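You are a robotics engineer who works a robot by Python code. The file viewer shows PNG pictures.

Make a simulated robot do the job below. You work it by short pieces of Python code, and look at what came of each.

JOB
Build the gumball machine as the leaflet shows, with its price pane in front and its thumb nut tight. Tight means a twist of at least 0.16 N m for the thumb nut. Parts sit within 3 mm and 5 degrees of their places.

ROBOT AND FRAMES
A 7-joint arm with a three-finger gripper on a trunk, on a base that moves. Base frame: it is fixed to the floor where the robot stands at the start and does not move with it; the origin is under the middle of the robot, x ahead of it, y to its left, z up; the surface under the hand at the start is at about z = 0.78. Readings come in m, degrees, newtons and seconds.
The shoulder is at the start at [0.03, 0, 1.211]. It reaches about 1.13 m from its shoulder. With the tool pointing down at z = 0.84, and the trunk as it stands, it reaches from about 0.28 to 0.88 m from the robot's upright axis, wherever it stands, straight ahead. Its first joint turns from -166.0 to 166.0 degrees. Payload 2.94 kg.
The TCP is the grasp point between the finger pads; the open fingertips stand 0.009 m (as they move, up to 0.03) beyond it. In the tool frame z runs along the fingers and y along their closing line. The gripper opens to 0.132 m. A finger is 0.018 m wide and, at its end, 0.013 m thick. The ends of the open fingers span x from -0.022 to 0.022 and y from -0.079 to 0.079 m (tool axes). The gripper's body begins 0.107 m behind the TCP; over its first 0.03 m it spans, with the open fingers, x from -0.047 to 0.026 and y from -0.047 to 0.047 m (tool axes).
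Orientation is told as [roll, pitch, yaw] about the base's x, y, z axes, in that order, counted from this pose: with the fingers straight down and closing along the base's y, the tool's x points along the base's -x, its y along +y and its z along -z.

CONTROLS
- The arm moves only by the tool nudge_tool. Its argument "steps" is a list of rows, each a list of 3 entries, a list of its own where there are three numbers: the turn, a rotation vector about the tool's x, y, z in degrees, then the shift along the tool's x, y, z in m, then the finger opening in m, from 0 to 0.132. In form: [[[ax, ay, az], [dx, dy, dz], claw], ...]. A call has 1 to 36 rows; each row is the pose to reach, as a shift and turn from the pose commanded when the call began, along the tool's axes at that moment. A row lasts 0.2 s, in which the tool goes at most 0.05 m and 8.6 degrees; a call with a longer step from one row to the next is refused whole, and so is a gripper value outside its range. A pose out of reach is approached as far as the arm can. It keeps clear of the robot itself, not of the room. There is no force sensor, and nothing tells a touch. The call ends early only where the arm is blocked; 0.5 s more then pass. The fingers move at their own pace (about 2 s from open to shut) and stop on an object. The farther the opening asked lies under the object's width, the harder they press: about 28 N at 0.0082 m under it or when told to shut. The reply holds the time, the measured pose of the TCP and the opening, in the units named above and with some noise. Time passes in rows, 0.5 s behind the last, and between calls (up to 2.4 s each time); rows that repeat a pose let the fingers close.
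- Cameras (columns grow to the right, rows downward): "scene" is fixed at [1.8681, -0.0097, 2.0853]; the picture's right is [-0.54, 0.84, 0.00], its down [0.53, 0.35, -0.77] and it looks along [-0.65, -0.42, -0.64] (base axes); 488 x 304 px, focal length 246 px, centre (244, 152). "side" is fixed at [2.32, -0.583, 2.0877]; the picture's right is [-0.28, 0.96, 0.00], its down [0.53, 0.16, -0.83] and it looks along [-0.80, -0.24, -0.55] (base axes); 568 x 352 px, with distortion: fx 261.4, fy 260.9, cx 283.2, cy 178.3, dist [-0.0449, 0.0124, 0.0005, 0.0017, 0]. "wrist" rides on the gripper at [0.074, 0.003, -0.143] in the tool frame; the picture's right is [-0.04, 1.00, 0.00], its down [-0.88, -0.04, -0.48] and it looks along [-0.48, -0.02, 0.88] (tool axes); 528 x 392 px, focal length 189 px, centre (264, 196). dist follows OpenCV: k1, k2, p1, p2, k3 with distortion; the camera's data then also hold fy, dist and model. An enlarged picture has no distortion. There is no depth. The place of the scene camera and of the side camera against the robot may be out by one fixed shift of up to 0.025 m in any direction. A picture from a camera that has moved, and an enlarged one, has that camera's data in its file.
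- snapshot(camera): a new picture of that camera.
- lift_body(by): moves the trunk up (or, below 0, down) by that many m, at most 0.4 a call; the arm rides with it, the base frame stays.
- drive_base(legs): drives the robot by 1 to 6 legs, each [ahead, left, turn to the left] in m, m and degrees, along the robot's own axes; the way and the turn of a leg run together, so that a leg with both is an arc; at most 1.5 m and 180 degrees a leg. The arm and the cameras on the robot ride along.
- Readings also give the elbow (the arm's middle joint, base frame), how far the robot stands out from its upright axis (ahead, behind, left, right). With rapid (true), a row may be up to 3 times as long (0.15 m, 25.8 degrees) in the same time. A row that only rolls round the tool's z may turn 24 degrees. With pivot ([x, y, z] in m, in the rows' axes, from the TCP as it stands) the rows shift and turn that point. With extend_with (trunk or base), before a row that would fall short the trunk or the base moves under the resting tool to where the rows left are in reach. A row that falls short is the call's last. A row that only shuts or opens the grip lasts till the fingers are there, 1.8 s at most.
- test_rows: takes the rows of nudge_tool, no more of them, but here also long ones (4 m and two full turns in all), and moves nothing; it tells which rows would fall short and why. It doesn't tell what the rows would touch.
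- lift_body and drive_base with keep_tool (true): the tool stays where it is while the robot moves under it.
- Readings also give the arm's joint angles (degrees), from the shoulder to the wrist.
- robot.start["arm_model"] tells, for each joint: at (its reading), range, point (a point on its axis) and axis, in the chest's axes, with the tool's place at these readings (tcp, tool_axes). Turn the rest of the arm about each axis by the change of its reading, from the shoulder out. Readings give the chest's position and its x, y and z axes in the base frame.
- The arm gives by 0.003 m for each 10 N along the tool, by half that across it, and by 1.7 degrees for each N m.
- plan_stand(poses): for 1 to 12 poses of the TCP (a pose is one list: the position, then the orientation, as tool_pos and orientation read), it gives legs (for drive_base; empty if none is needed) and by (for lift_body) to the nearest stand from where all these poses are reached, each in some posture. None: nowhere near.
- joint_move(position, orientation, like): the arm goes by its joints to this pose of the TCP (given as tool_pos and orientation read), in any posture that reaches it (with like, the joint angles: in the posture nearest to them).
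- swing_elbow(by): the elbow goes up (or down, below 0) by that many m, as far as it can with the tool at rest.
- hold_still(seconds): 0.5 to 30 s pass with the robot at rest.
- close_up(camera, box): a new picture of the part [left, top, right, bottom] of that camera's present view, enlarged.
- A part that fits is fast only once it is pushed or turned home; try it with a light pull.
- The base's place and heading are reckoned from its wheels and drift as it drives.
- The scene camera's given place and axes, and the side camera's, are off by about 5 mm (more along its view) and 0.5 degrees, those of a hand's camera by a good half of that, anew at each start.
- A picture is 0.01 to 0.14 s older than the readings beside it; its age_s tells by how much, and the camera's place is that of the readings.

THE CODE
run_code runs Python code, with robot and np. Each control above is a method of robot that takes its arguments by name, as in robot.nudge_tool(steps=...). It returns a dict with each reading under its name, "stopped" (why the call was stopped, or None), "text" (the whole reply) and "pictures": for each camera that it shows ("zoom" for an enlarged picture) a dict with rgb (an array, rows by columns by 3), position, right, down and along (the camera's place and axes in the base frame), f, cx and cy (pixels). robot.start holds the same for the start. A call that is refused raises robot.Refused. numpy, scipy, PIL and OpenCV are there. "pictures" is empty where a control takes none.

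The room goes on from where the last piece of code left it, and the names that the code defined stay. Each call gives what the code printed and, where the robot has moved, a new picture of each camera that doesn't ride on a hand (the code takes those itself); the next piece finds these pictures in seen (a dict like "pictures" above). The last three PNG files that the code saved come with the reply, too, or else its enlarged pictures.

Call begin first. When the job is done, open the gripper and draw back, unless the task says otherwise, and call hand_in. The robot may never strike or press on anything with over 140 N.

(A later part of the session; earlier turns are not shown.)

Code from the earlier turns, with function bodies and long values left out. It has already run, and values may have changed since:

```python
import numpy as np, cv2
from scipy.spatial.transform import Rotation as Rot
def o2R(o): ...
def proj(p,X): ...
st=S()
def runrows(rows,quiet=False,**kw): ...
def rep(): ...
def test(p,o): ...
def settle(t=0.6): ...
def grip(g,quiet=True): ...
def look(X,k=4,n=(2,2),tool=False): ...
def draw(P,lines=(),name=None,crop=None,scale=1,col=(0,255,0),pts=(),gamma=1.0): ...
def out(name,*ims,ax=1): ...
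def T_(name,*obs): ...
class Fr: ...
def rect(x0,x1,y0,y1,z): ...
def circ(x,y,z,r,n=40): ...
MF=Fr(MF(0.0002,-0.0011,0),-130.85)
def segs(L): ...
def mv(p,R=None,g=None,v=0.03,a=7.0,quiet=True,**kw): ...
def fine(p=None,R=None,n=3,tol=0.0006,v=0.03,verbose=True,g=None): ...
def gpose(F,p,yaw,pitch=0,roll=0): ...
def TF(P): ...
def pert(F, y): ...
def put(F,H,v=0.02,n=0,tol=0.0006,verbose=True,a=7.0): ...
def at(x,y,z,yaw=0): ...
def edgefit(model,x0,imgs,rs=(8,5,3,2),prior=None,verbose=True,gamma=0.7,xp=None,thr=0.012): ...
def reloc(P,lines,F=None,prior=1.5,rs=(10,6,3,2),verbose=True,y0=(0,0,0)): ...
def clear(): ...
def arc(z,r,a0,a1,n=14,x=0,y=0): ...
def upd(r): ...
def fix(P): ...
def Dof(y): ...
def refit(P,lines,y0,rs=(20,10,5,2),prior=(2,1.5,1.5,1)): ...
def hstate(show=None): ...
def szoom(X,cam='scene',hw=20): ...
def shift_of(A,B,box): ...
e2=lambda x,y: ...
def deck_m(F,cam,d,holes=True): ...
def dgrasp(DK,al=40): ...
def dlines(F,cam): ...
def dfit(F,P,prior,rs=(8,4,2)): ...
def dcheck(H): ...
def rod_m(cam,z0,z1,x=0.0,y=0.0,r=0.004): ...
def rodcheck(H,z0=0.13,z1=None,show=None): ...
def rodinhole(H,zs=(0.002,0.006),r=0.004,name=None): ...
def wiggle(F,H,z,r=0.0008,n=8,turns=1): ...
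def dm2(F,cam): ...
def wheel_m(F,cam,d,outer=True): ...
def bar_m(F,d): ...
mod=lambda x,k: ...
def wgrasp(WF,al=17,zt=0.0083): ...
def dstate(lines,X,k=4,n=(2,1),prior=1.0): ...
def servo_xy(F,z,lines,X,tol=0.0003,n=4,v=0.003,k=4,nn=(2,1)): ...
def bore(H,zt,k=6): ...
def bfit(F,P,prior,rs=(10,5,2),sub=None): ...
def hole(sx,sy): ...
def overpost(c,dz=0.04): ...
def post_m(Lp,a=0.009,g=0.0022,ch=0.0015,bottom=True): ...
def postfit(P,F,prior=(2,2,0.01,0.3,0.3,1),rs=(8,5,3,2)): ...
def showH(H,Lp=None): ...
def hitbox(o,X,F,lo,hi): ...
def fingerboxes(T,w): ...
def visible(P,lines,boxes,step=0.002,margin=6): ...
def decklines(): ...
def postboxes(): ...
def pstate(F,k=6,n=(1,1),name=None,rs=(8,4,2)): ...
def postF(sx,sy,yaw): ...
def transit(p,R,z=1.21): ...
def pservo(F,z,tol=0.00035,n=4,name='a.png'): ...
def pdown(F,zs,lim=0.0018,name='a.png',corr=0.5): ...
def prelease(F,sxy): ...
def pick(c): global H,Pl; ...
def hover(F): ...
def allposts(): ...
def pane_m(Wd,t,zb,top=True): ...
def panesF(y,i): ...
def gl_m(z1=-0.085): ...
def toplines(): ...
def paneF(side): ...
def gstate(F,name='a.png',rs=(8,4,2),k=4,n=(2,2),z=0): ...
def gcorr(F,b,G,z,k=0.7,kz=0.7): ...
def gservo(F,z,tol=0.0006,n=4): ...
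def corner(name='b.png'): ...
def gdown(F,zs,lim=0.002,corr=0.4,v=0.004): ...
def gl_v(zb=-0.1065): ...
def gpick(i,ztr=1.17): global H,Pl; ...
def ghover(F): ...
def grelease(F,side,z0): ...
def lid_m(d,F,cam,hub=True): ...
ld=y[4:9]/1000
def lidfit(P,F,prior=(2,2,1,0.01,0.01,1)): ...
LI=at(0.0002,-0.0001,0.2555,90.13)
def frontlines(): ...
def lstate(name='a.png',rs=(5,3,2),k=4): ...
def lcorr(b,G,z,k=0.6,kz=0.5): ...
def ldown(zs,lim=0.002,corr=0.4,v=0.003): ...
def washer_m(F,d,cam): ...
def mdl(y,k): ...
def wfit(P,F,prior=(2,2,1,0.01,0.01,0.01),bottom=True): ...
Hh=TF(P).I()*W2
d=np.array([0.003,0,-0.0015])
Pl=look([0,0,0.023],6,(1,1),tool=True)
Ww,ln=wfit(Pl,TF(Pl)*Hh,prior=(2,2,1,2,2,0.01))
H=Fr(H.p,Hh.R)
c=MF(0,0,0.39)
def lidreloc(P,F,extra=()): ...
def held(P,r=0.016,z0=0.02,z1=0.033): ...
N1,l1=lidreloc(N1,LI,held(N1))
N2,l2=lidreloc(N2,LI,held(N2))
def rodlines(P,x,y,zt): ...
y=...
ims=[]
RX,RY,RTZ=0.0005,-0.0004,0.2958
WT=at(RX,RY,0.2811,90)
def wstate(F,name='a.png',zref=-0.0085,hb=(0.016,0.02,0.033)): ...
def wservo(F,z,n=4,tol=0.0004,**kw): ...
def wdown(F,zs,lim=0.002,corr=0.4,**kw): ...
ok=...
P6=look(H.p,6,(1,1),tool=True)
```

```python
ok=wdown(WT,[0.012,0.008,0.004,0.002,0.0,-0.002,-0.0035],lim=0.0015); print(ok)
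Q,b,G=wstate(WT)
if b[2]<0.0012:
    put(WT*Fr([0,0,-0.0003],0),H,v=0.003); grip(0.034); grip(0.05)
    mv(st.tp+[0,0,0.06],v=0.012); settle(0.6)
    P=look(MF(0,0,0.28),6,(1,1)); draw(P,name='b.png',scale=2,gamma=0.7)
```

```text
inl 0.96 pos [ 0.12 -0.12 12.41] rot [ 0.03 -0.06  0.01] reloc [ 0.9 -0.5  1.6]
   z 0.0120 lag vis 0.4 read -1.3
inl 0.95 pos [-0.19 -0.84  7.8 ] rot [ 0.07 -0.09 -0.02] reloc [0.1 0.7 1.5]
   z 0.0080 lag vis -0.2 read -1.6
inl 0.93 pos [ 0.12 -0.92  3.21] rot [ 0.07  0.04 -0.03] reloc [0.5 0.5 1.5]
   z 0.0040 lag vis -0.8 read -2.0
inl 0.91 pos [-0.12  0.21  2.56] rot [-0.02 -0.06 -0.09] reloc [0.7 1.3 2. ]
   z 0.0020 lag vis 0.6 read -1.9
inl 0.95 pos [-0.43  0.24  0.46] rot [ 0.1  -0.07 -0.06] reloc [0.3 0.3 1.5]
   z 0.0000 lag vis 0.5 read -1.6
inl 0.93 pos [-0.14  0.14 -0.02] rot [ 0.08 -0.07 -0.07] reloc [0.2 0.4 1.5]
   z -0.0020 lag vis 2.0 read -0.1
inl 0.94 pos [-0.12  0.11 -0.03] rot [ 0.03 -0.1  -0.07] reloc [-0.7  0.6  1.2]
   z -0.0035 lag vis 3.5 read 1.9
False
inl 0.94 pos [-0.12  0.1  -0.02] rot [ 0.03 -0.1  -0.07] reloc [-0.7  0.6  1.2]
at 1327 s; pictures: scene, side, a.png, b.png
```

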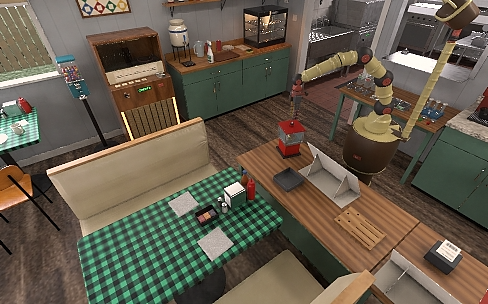

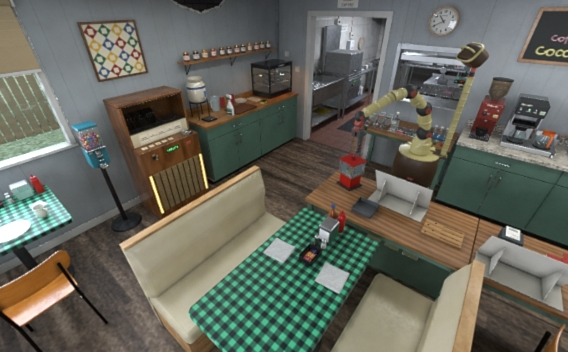

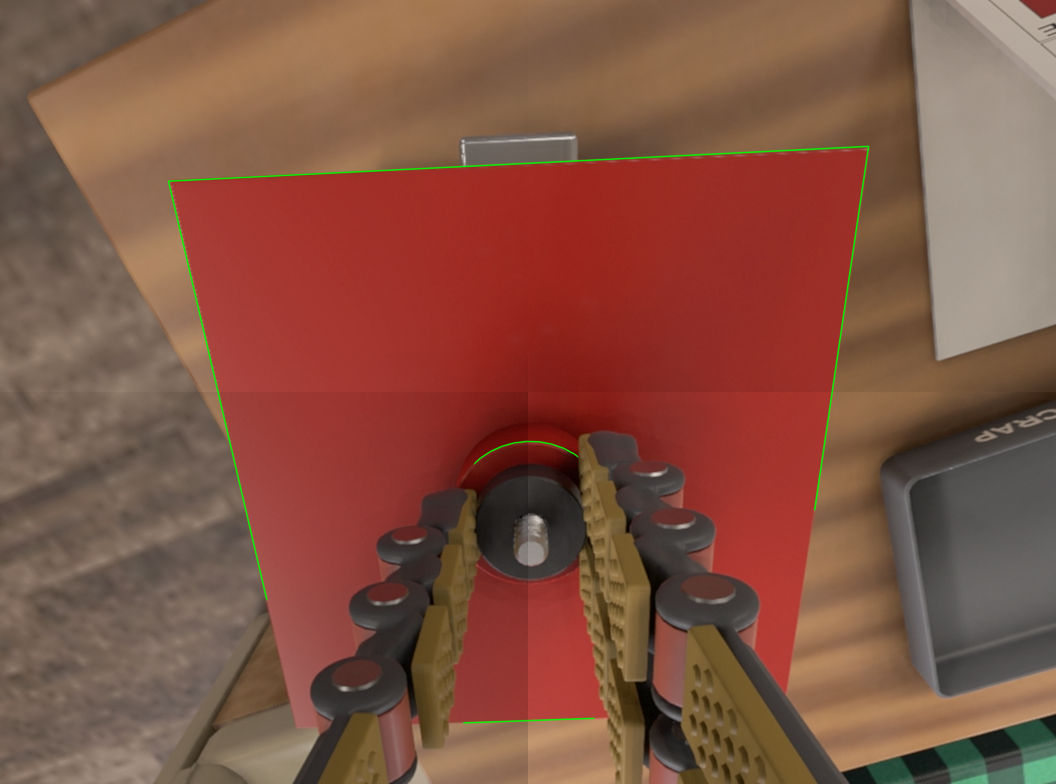

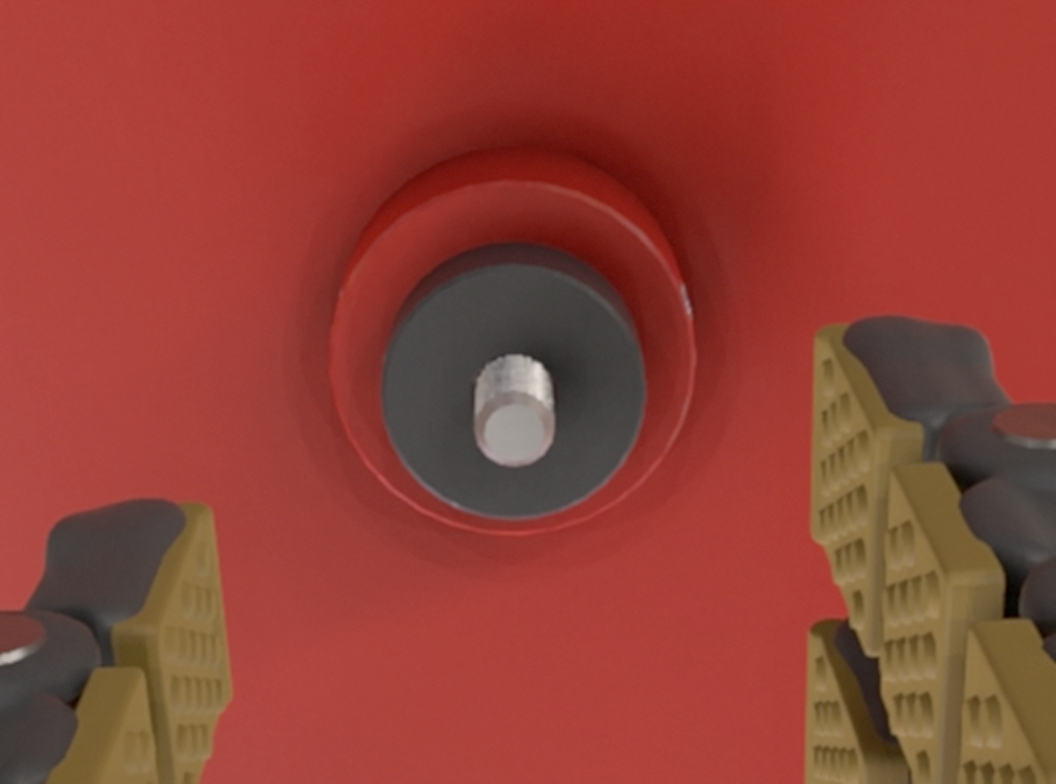

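```python
nc=np.array([0.3268,-0.1802,0.791])
print(test([0.3268,-0.1802,0.82],[0,0,-115]),'|',test([0.3268,-0.1802,0.82],[0,0,65]),'|',test([0.32,-0.20,0.87],[0,-20,65]))
st.off=np.zeros(3); st.roff=np.zeros(3)
mv([st.tp[0],st.tp[1],1.15],v=0.03)
ok=mv([0.32,-0.36,1.14],[0,0,20],v=0.035,g=0.07) and mv([0.322,-0.19,1.05],[0,0,65],v=0.03); rep(); clear()
if ok: ok=mv([0.322,-0.185,0.885],v=0.025); settle(0.8); rep(); clear()
NA=look(nc,6,(1,1)); draw(NA,name='a.png',scale=2,gamma=0.7);
```

```text
every row is in reach | every row is in reach | every row is in reach
t 1333 pos [ 0.3188 -0.1907  1.0489] ori [-0.5  0.  64.5] w 0.0696 err mm [-3.2 -0.7 -1.1] deg [-0.2 -0.5 -0.5] J [17.3, -14.1, 35.5, 123.3, 0.2, 34.8, -97.2]
arm axis clearance: rod 0.415 leaflet 0.305 elbow [ 0.086 -0.039  1.631] wrist [ 0.315 -0.187  1.319] chest z 1.2205
t 1336 pos [ 0.3218 -0.185   0.8841] ori [-0.3  0.  64.8] w 0.0696 err mm [-0.2  0.  -0.9] deg [-0.1 -0.3 -0.2] J [16.0, 2.3, 49.9, 115.8, 0.2, 11.6, -96.4]
arm axis clearance: rod 0.384 leaflet 0.231 elbow [ 0.213 -0.113  1.549] wrist [ 0.32  -0.179  1.154] chest z 1.2204
at 1336 s; pictures: scene, side, a.png
```

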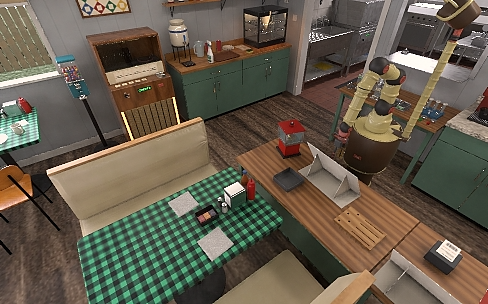

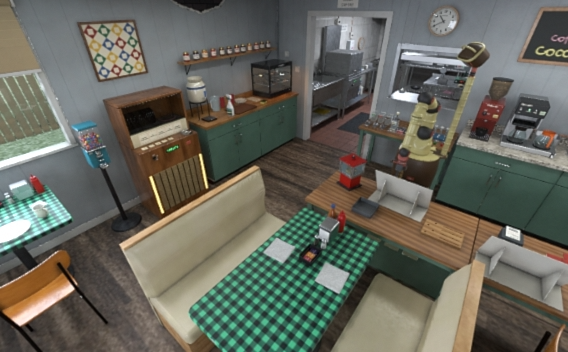

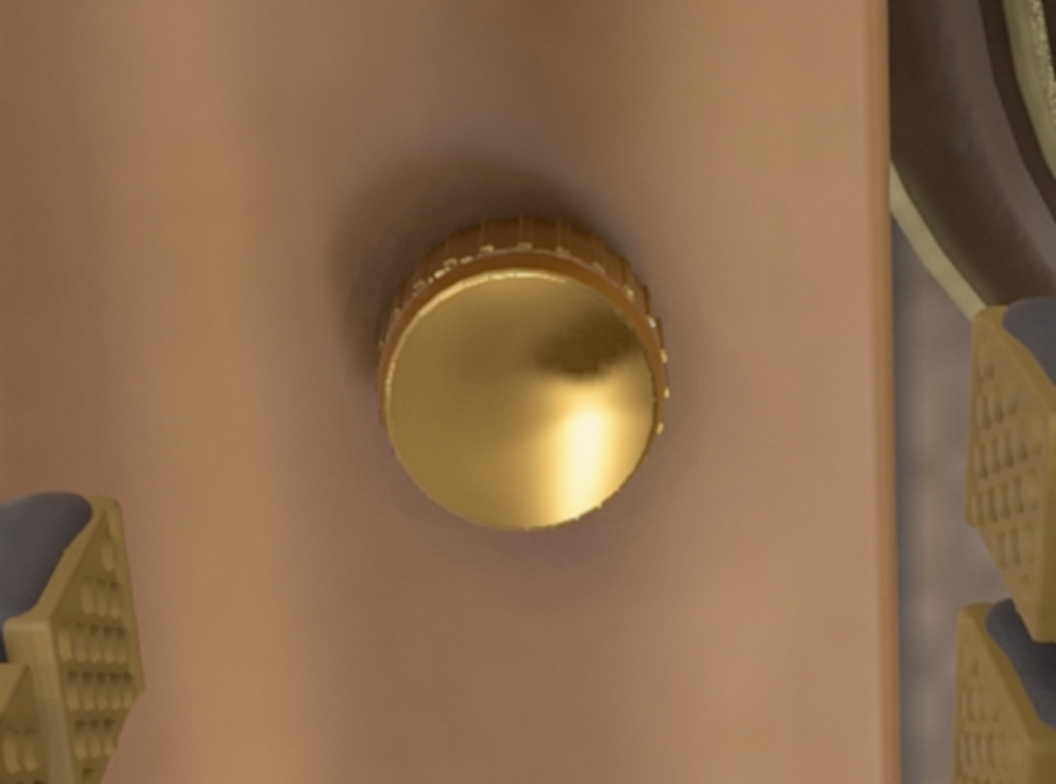

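```python
r=robot.lift_body(by=-0.08,keep_tool=True); upd(r); print(r['stopped']); settle(0.5); rep()
mv([0.31,-0.225,0.86],[0,-22,65],v=0.015,a=4); settle(0.8); rep(); clear()
NB=look(nc,6,(1,1)); draw(NB,name='a.png',scale=2,gamma=0.7);
```

```text
None
t 1340 pos [ 0.3225 -0.1855  0.8867] ori [-0.2  0.  64.8] w 0.0696 err mm [ 0.5 -0.5  1.7] deg [-0.1 -0.2 -0.2] J [16.0, -3.0, 49.1, 116.9, 0.2, 16.5, -96.4]
t 1343 pos [ 0.3099 -0.2251  0.8615] ori [ -0.2 -22.3  64.8] w 0.0696 err mm [-0.1 -0.1  1.5] deg [ 0.2 -0.3 -0.2] J [37.4, 0.0, 60.1, 101.3, 36.4, 34.6, -150.7]
arm axis clearance: rod 0.263 leaflet 0.224 elbow [ 0.161 -0.177  1.49 ] wrist [ 0.264 -0.313  1.112] chest z 1.1902
at 1343 s; pictures: scene, side, a.png
```

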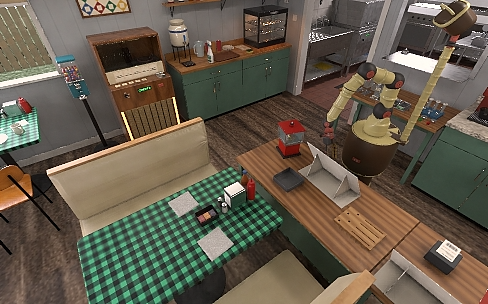

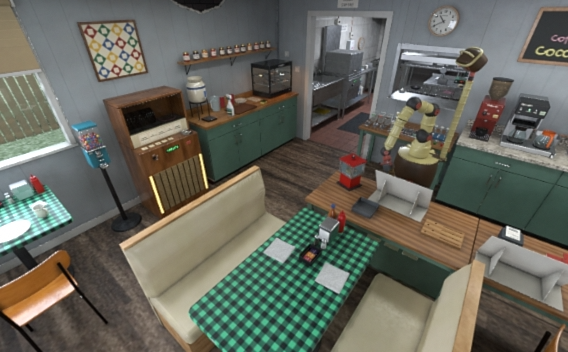

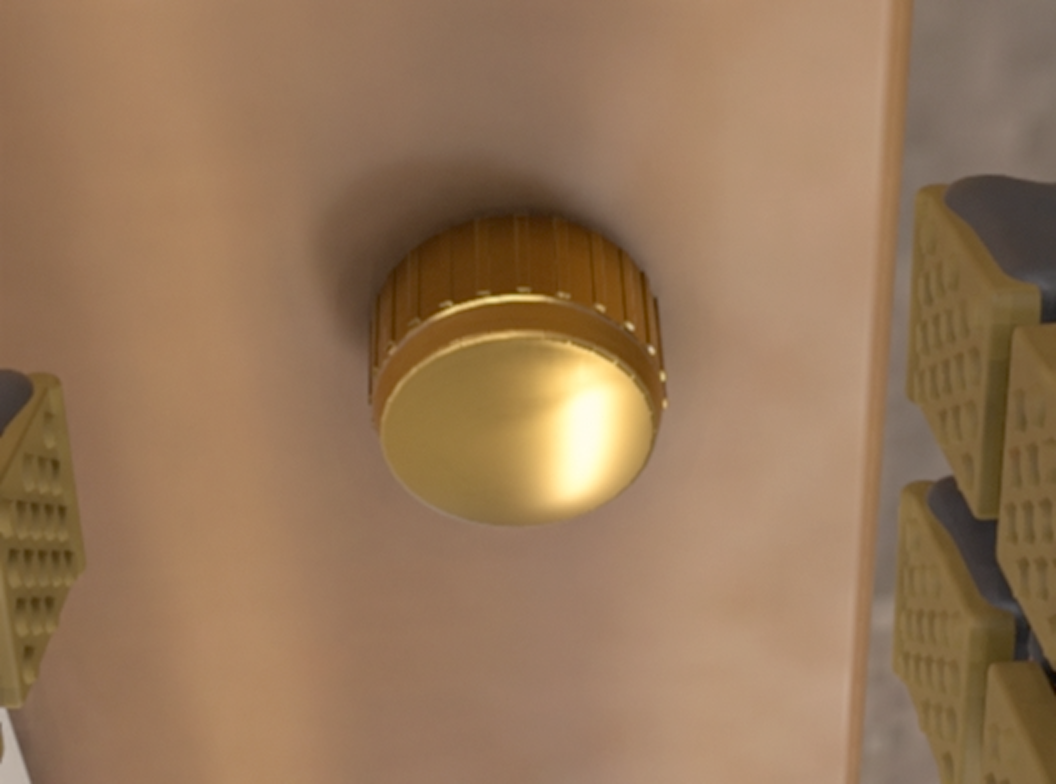

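```python
c0=T_('c',NA,(521/2,400/2),NB,(518/2,428/2))
def nut_m(F,d,cam):
    r1,r2,h2,h=d; c=F.inv(cam); a=np.degrees(np.arctan2(c[1],c[0]))
    return [F(l) for l in (circ(0,0,0,r1),arc(-h2,r2,a-60,a+60),arc(-h,r2+0.0002,a-65,a+65))]
def mdl(y,k): return nut_m(Fr(c0+y[:3]/1000+(y[7:10]/1000 if k else 0),0),y[3:7]/1000,[NA,NB][k]['position'])
y=edgefit(mdl,[0,0,0,15,16,4,17,0,0,0],[NA,NB],rs=(7,4,2,1.5),prior=[2,2,2,2,2,2,3,.7,.7,.7]); NF=Fr(c0+y[:3]/1000,65); nd=y[3:7]/1000; print(NF)
out('a.png',draw(NA,mdl(y,0),crop=(170,95,350,275),scale=4,gamma=0.6),draw(NB,mdl(y,1),crop=(170,95,350,275),scale=4,gamma=0.6))
```

```text
c [ 327.4 -181.   796.7] [0.5, 0.5]
fit [ 0.27  0.2   0.23 14.85 16.02  4.16 16.78 -0.06  0.04  0.05] med px 0.45 inl 0.85 n 126
Fr([ 327.6 -180.8  796.9] mm, rpy [ 0.  0. 65.])
at 1343 s; pictures: a.png
```

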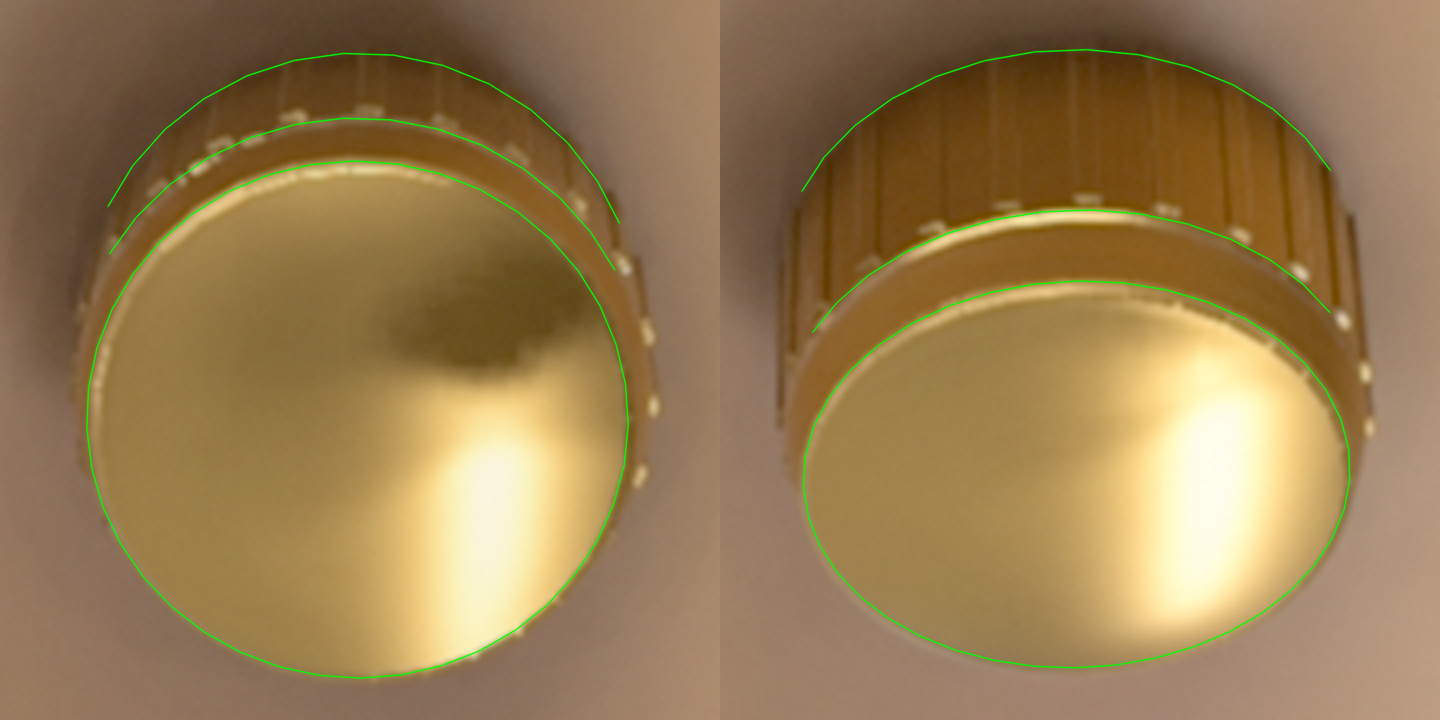

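```python
print([j['range'] for j in robot.start['arm_model']['joints']] if 'joints' in robot.start['arm_model'] else robot.start['arm_model'].keys())
def nfit(P,F,prior=(2,2,1,0.01,0.01,0.01),rs=(10,6,3,2),verbose=True):
    ls=nut_m(F,nd,P['position'])
    ln=visible(P,[s for l in ls for s in segs(l)],fingerboxes(TF(P),st.w+0.002),step=0.0005); ln=[F.inv(l) for l in ln]
    y=edgefit(lambda y,k:[pert(F,y)(l) for l in ln],np.zeros(6),[P],rs=rs,prior=prior,verbose=verbose); return pert(F,y),ln
p,R=gpose(NF,[0,0,0.05],0); mv(p,R,g=0.05,v=0.015,a=4); fine(n=2); rep()
P=look(NF.p,6,(1,1)); N1_,ln=nfit(P,NF); print(N1_)
p,R=gpose(N1_,[0,0,0.015],0); fine(p,R,n=2,v=0.006); rep(); clear()
P=look(N1_.p,6,(1,1)); N2_,ln=nfit(P,N1_); Hh=TF(P).I()*N2_; print(N2_,Hh.p*1000,Hh.R[:,2])
draw(P,[N2_(l) for l in ln],'a.png',gamma=0.6,scale=2);
```

```text
dict_keys(['at', 'range', 'point', 'axis', 'slides', 'tcp', 'tool_axes'])
  e [0.3 2.  1.1] [-0.08 -0.07  0.22]
  e [ 0.4  0.3 -0.7] [-0.12 -0.09 -0.32]
  e [-0.  -0.2 -0.5] [-0.11 -0.06 -0.28]
t 1348 pos [ 0.3265 -0.1807  0.8458] ori [-0.1  0.1 64.7] w 0.0496 err mm [-0.6  2.2 -0.5] deg [-0.3 -0.2 -0.2] J [15.1, 7.9, 45.4, 117.6, 0.1, 8.9, -95.1]
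fit [ 0.27  0.18  0.68 -0.   -0.   -0.  ] med px 0.56 inl 0.73 n 198
Fr([ 327.6 -180.5  797.6] mm, rpy [-0. -0. 65.])
  e [-0.3 -2.5  0.6] [-0.11 -0.04 -0.27]
  e [-0.5  0.5 -0.5] [-0.04 -0.06  0.3 ]
  e [-0.5  0.5 -0.5] [-0.04 -0.07  0.31]
t 1352 pos [ 0.3267 -0.1792  0.812 ] ori [-0.1  0.  65. ] w 0.0496 err mm [-1.   1.2  0.3] deg [-0.3 -0.3 -0. ] J [14.9, 12.2, 48.0, 114.5, -0.3, 5.1, -95.0]
arm axis clearance: rod 0.386 leaflet 0.223 elbow [ 0.26  -0.136  1.489] wrist [ 0.328 -0.176  1.081] chest z 1.1943
fit [-0.55  0.87  0.26 -0.   -0.    0.  ] med px 0.53 inl 0.68 n 198
Fr([ 326.6 -180.7  797.9] mm, rpy [-0. -0. 65.]) [ 0.8165  0.258  14.2541] [ 0.0001 -0.0013 -1.    ]
at 1352 s; pictures: scene, side, a.png
```

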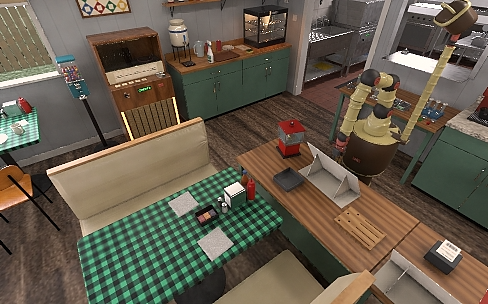

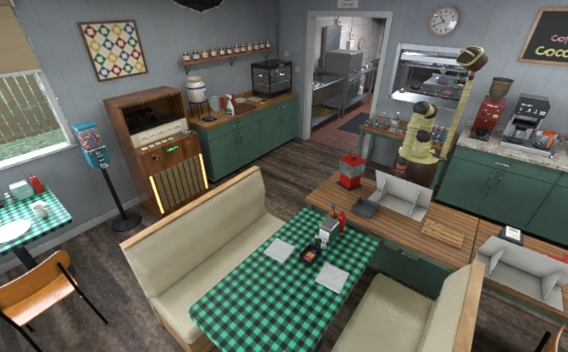

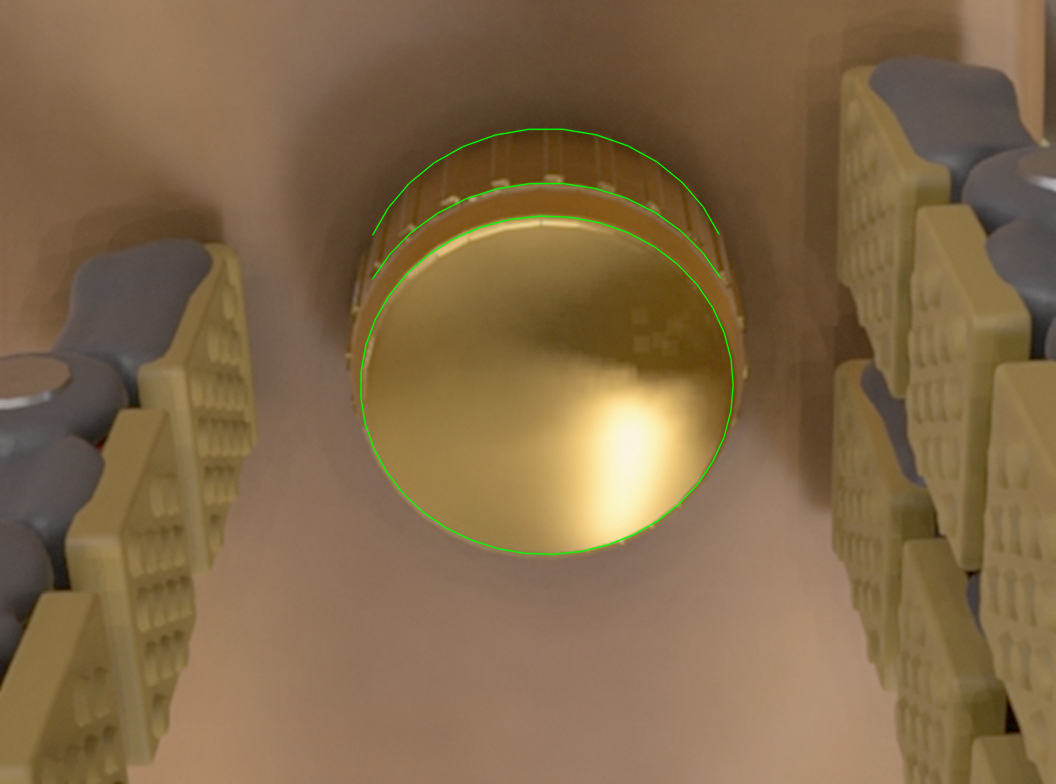

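```python
print(robot.start['arm_model']['range'])
mv(st.tp+st.tR@[0.0006,0,0]); settle(0.5)
P=look(N1_.p,6,(1,1)); N2_,ln=nfit(P,N2_); Hh=TF(P).I()*N2_; print(Hh.p*1000)
print(grip(0.037),grip(0.0))
mv(st.tp+[0,0,0.05],v=0.008); settle(0.6); rep()
Pl=look([0,0,0.015],6,(1,1),tool=True)
Nw,ln=nfit(Pl,TF(Pl)*Hh,prior=(2,2,0.7,1.5,1.5,0.01)); H=TF(Pl).I()*Nw; print(Nw,H.p*1000,H.R[:,2],'bottom',H(0,0,-nd[3])*1000)
out('a.png',draw(Pl,[Nw(l) for l in ln],gamma=0.6,scale=2))
```

```text
[[-164.0, 164.0], [-84.0, 118.0], [-26.0, 95.0], [2.0, 147.0], [-164.0, 164.0], [-115.0, 115.0], [-172.0, 172.0]]
fit [-0.05  0.02  0.16 -0.   -0.    0.  ] med px 0.52 inl 0.67 n 198
[ 0.8647  0.2789 14.1408]
0.0369 0.0307
t 1358 pos [ 0.3276 -0.1816  0.8626] ori [-0.2 -0.3 65.1] w 0.0307 err mm [ 0.2 -0.6  0.9] deg [-0.1 -0.5  0.1] J [15.3, 5.9, 44.2, 118.8, 2.0, 10.8, -97.7]
fit [ 0.45 -0.12 -0.18  0.22 -0.46  0.  ] med px 0.48 inl 0.79 n 198
Fr([ 327.3 -181.   848.6] mm, rpy [ 0.08 -0.78 64.99]) [ 0.4142  0.1545 14.318 ] [ 0.0081 -0.005  -1.    ] bottom [ 0.2786  0.2386 31.0949]
at 1358 s; pictures: scene, side, a.png
```

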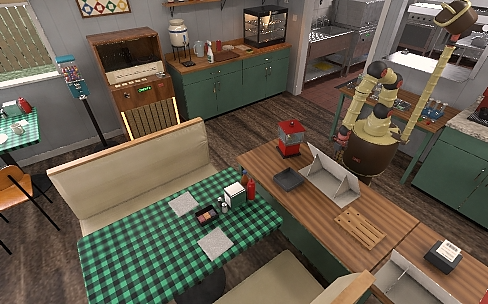

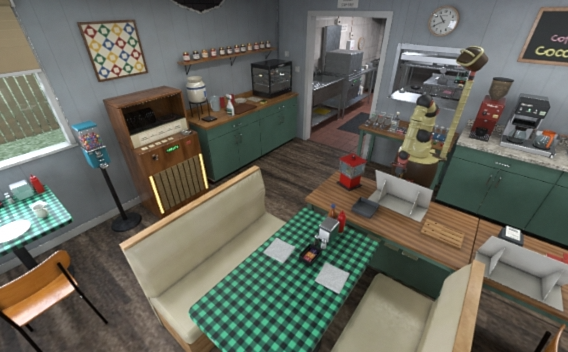

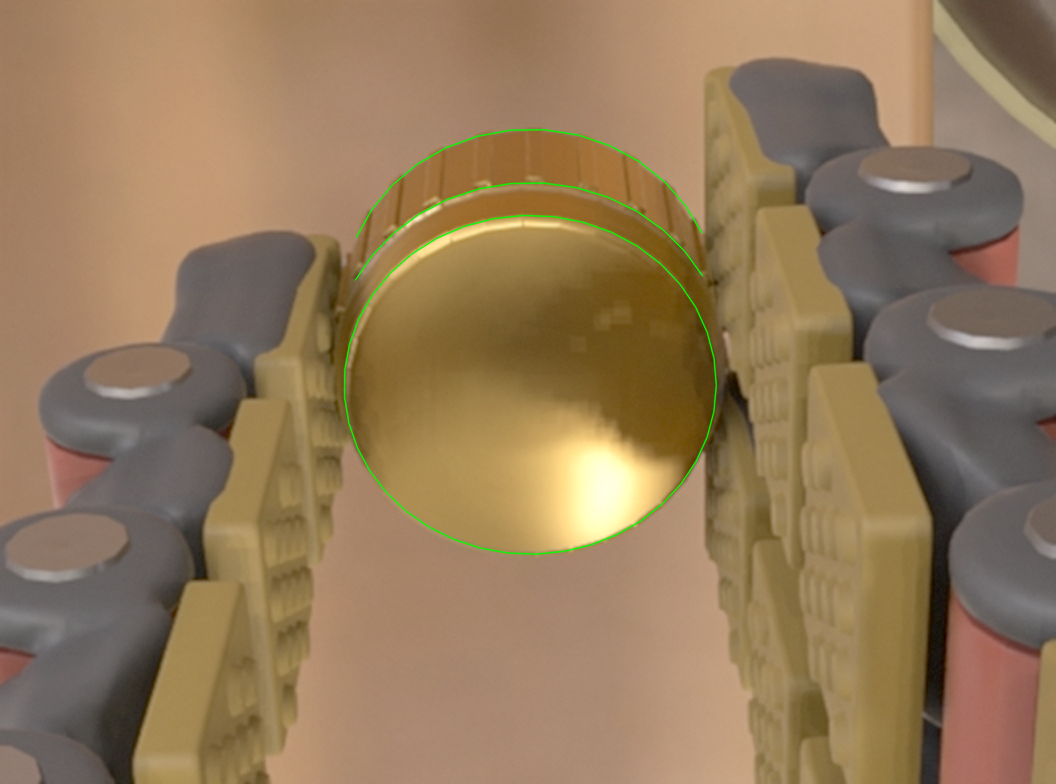

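```python
H=Fr([0.00035,0.0002,0.0143],o2R([0,0,0]).T)
ok=mv([0.322,-0.19,1.05],v=0.025) and mv([0.32,-0.36,1.15],v=0.03); rep()
r=robot.lift_body(by=round(1.215-st.r['chest position'][2],3),keep_tool=True); upd(r); print(r['stopped'],st.r['chest position'])
st.off=np.zeros(3); st.roff=np.zeros(3)
def NT(psi,z=0.0): return Fr(MF(RX,RY,z),psi)
c=MF(RX,RY,0.37); mv(c,[0,0,65],v=0.03); settle(0.5); rep()
J7=st.r['joint angles'][6]; PS0=65+(J7+166); print('start yaw',PS0, 'J7+psi',J7+65)
put(NT(PS0,0.325),H,v=0.01,n=1); rep(); clear()
NB_=(0.018,0.012,0.033)
Q,b,G=wstate(NT(PS0),zref=-nd[3],hb=NB_)
```

```text
t 1363 pos [ 0.3197 -0.3612  1.151 ] ori [ 0.  -0.1 65.2] w 0.0307 err mm [-0.4 -1.2  1.9] deg [-0.2 -0.2  0.2] J [35.5, -3.4, 20.2, 107.9, 0.2, 55.3, -116.0]
None [0.0037, -0.0019, 1.2142]
t 1366 pos [ 0.3375 -0.5644  1.151 ] ori [ 0.2 -0.2 65.1] w 0.0307 err mm [-0.2 -1.4  1. ] deg [0.3 0.1 0.1] J [45.9, 20.9, 15.5, 81.4, 0.2, 62.0, -126.4]
start yaw 104.6 J7+psi -61.400000000000006
  e [-0.5 -0.3  2.6] [ 0.04 -0.32 -0.28]
  e [ 0.8 -0.3  0.4] [-0.13  0.22  0.3 ]
t 1370 pos [ 0.3381 -0.5631  1.1196] ori [  0.3   0.1 104.9] w 0.0307 err mm [-0.1 -0.8  2.9] deg [-0.1 -0.1  0.1] J [45.7, 21.6, 17.4, 82.5, -0.2, 58.3, -165.6]
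arm axis clearance: rod 0.245 leaflet 0.354 elbow [ 0.157 -0.232  1.571] wrist [ 0.338 -0.559  1.39 ] chest z 1.2151
inl 0.70 pos [ -1.26  -0.57 327.11] rot [0.25 0.07 0.3 ] reloc [-0.7  0.   1.7]
at 1370 s; pictures: scene, side, a.png
```

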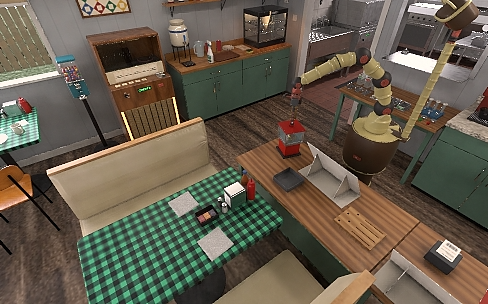

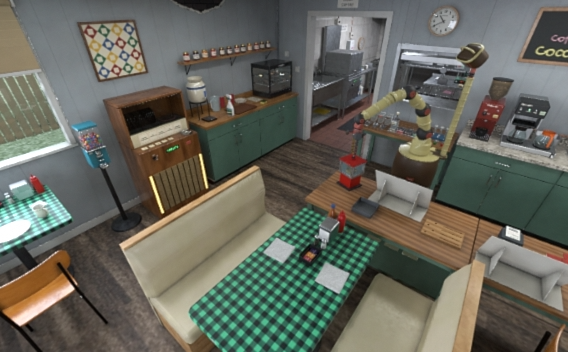

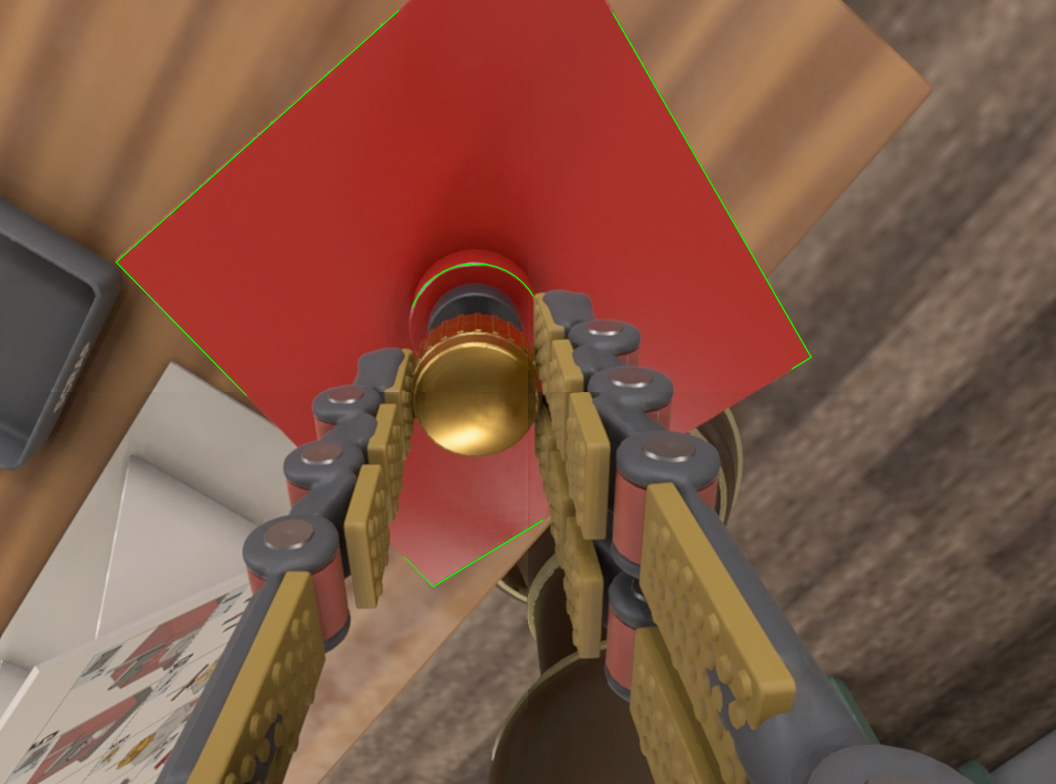

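```python
def nstate(name='a.png',verbose=True):
    P=look([0.02,0,0.06],4,(2,2),tool=True); T=TF(P)
    ls=segs(LI(rect(-ld[0],ld[0],-ld[0],ld[0],0)))+segs(LI(circ(0,0,ld[2],ld[1])))
    ln=visible(P,ls,fingerboxes(T,st.w)+held(P,*NB_),step=0.001); l0=[LI.inv(l) for l in ln]
    y=edgefit(lambda y,k:[pert(LI,[y[0],y[1],y[2],0,0,y[3]])(l) for l in l0],np.zeros(4),[P],rs=(8,4,2),prior=[2,2,2,1],verbose=False)
    Ls=pert(LI,[y[0],y[1],y[2],0,0,y[3]]); Tc=LI*Ls.I()*T   # tool pose in the nominal lid world
    G=Tc*H; b=MF.inv(G(0,0,-nd[3]))-[RX,RY,-nd[3]]
    st.P=P; st.Tc=Tc; st.lidyaw=y[3]
    if verbose: print('inl %.2f'%st.q,'nut xy',(b[:2]*1000).round(2),'top z %.2f'%(b[2]*1000),'tilt',np.degrees(G.R[:2,2]).round(2),'lid yaw %.2f'%y[3],'J7',st.r['joint angles'][6],'w',st.w)
    if name: draw(P,[Ls(l) for l in l0],name,gamma=0.8)
    return b
F=NT(PS0)
st.off=st.off-0.7*(F.R@(b-[0,0,0.325]))
for i in range(5):
    put(NT(PS0,0.3165),H,v=0.004); b=nstate()
    if np.hypot(b[0],b[1])<0.0004: break
    st.off=st.off-0.6*(MF.R@(b-[0,0,0.3165]))
for z in (0.314,0.3125,0.311,0.3095,0.308):
    put(NT(PS0,z),H,v=0.002); b=nstate(); print('  cmd %.1f lag %.2f'%(z*1000,(b[2]-z)*1000))
    if b[2]-z>0.0016: break
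    st.off=st.off-0.4*(MF.R@(b*[1,1,0]))
ZC=z
P6=look([0,0,0.02],6,(1,1),tool=True); out('b.png',draw(Pl,gamma=0.7),draw(P6,gamma=0.7))
```

```text
inl 0.68 nut xy [0.13 0.36] top z 317.39 tilt [0.26 0.17] lid yaw 0.05 J7 -165.7 w 0.0307
inl 0.69 nut xy [-0.92  0.03] top z 314.72 tilt [0.29 0.16] lid yaw -0.03 J7 -165.5 w 0.0307
  cmd 314.0 lag 0.72
inl 0.70 nut xy [-0.62 -0.04] top z 314.32 tilt [0.21 0.29] lid yaw -0.08 J7 -165.6 w 0.0307
  cmd 312.5 lag 1.82
at 1372 s; pictures: scene, side, a.png, b.png
```

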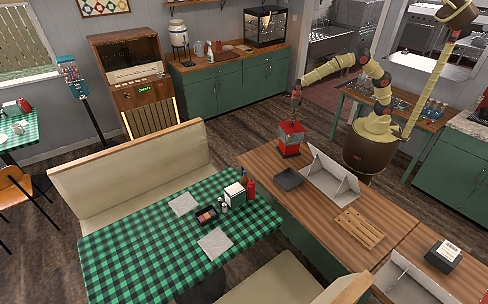

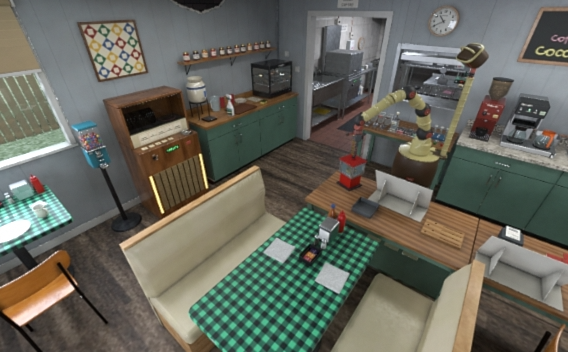

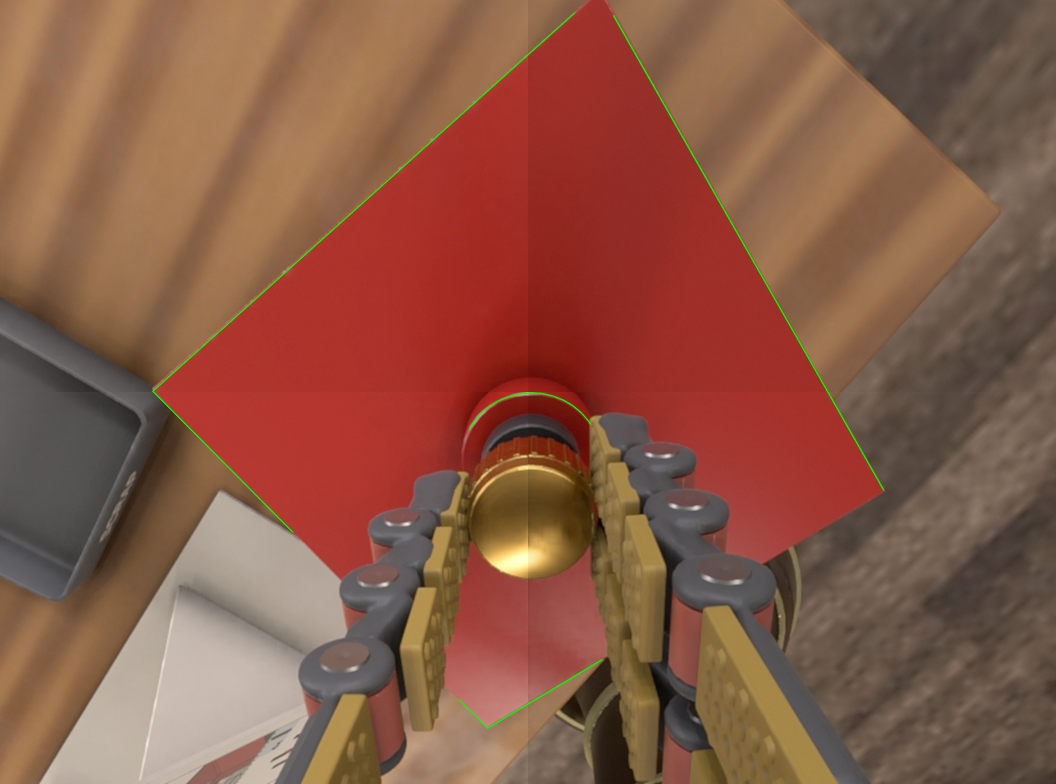

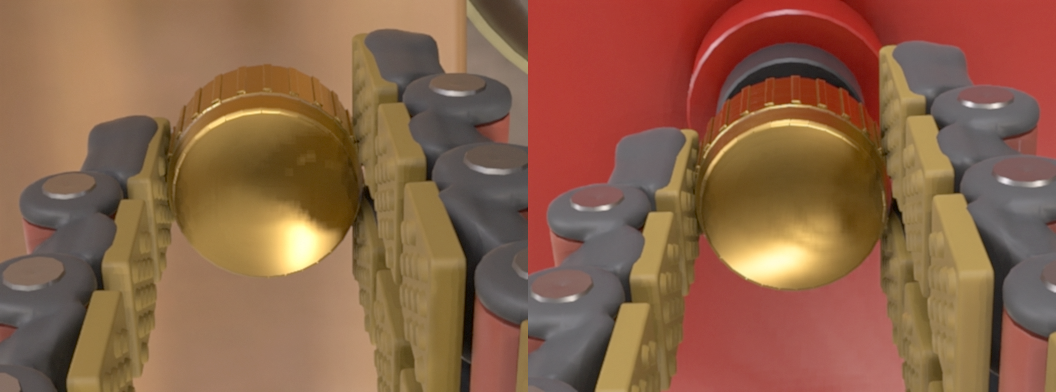

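```python
zs=[]
for z in (0.3115,0.3105,0.3095,0.3085,0.3075,0.3065,0.3055):
    st.off=st.off-0.4*(MF.R@(b*[1,1,0]))
    put(NT(PS0,z),H,v=0.002); b=nstate(); print('  cmd %.1f lag %.2f'%(z*1000,(b[2]-z)*1000))
    if b[2]-z>0.003: break
ZC=z
```

```text
inl 0.71 nut xy [-0.33  0.02] top z 311.49 tilt [0.16 0.27] lid yaw -0.04 J7 -165.6 w 0.0307
  cmd 311.5 lag -0.01
inl 0.69 nut xy [-0.34 -0.03] top z 311.54 tilt [0.13 0.33] lid yaw -0.04 J7 -165.6 w 0.0307
  cmd 310.5 lag 1.04
inl 0.70 nut xy [-0.21  0.19] top z 309.92 tilt [0.22 0.05] lid yaw -0.01 J7 -165.6 w 0.0307
  cmd 309.5 lag 0.42
inl 0.64 nut xy [0.24 0.79] top z 307.98 tilt [0.18 0.06] lid yaw -0.14 J7 -165.7 w 0.0307
  cmd 308.5 lag -0.52
inl 0.66 nut xy [0.14 0.3 ] top z 309.25 tilt [0.13 0.11] lid yaw 0.02 J7 -165.6 w 0.0307
  cmd 307.5 lag 1.75
inl 0.66 nut xy [0.14 0.25] top z 308.05 tilt [0.12 0.15] lid yaw -0.04 J7 -165.7 w 0.0307
  cmd 306.5 lag 1.55
inl 0.67 nut xy [0.15 0.25] top z 308.04 tilt [0.11 0.14] lid yaw -0.04 J7 -165.7 w 0.0307
  cmd 305.5 lag 2.54
at 1375 s; pictures: scene, side, a.png
```

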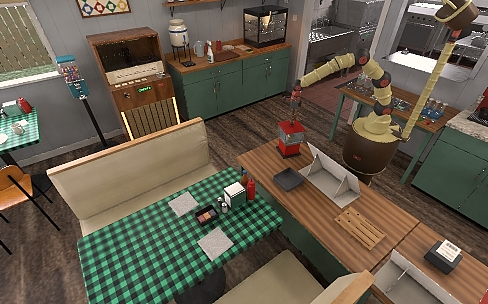

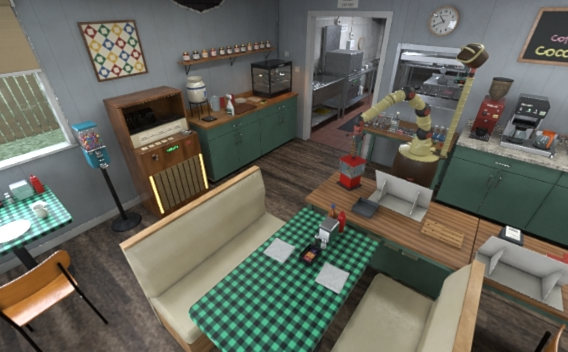

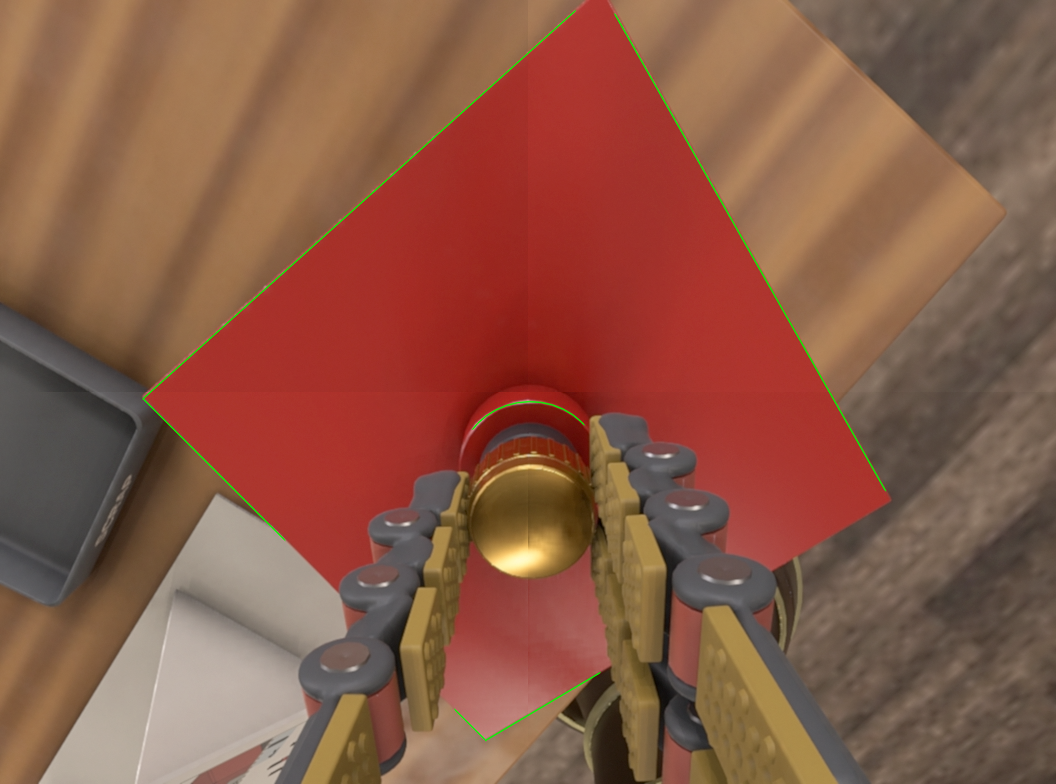

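```python
PITCH=0.00125
def turn(p0,p1,z0,z1,g=None,step=8.0):
    n=int(np.ceil(abs(p1-p0)/step)); rows=[]
    for i in range(1,n+1):
        T=NT(p0+(p1-p0)*i/n,z0+(z1-z0)*i/n)*H.I(); rows.append((T.p+st.off,Rot.from_rotvec(st.roff).as_matrix()@T.R,st.g if g is None else g))
    ok=True
    for i in range(0,n,20): ok=ok and runrows(rows[i:i+20],quiet=True)
    st.tp=T.p; st.tR=T.R; return ok
def yawlag():
    T=TF(st.P); return np.degrees(Rot.from_matrix(T.R@st.cR.T).as_rotvec()[2])
psi=PS0; z=ZC
for k in range(4):
    ok=turn(psi,psi-82.5,z,z-PITCH*82.5/360); psi-=82.5; z-=PITCH*82.5/360
    b=nstate(); print('   psi %.1f cmd z %.2f lag %.2f yawlag %.2f'%(psi,z*1000,(b[2]-z)*1000,yawlag()))
    if not ok: break
P6=look([0,0,0.02],6,(1,1),tool=True); draw(P6,name='b.png',gamma=0.7,scale=2);
```

```text
inl 0.82 nut xy [ 0.62 -0.35] top z 307.70 tilt [0.02 0.4 ] lid yaw -0.17 J7 -83.2 w 0.0307
   psi 22.1 cmd z 305.21 lag 2.48 yawlag 0.02
inl 0.99 nut xy [-0.61 -0.51] top z 307.34 tilt [0.07 0.26] lid yaw -0.13 J7 -0.7 w 0.0307
   psi -60.4 cmd z 304.93 lag 2.42 yawlag 0.00
inl 0.90 nut xy [-1.01  0.26] top z 307.08 tilt [0.17 0.01] lid yaw -0.16 J7 81.7 w 0.0307
   psi -142.9 cmd z 304.64 lag 2.43 yawlag 0.03
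inl 0.77 nut xy [-0.24  1.06] top z 306.59 tilt [-0.05  0.04] lid yaw -0.25 J7 163.9 w 0.0307
   psi -225.4 cmd z 304.35 lag 2.24 yawlag 0.08
at 1386 s; pictures: scene, side, a.png, b.png
```

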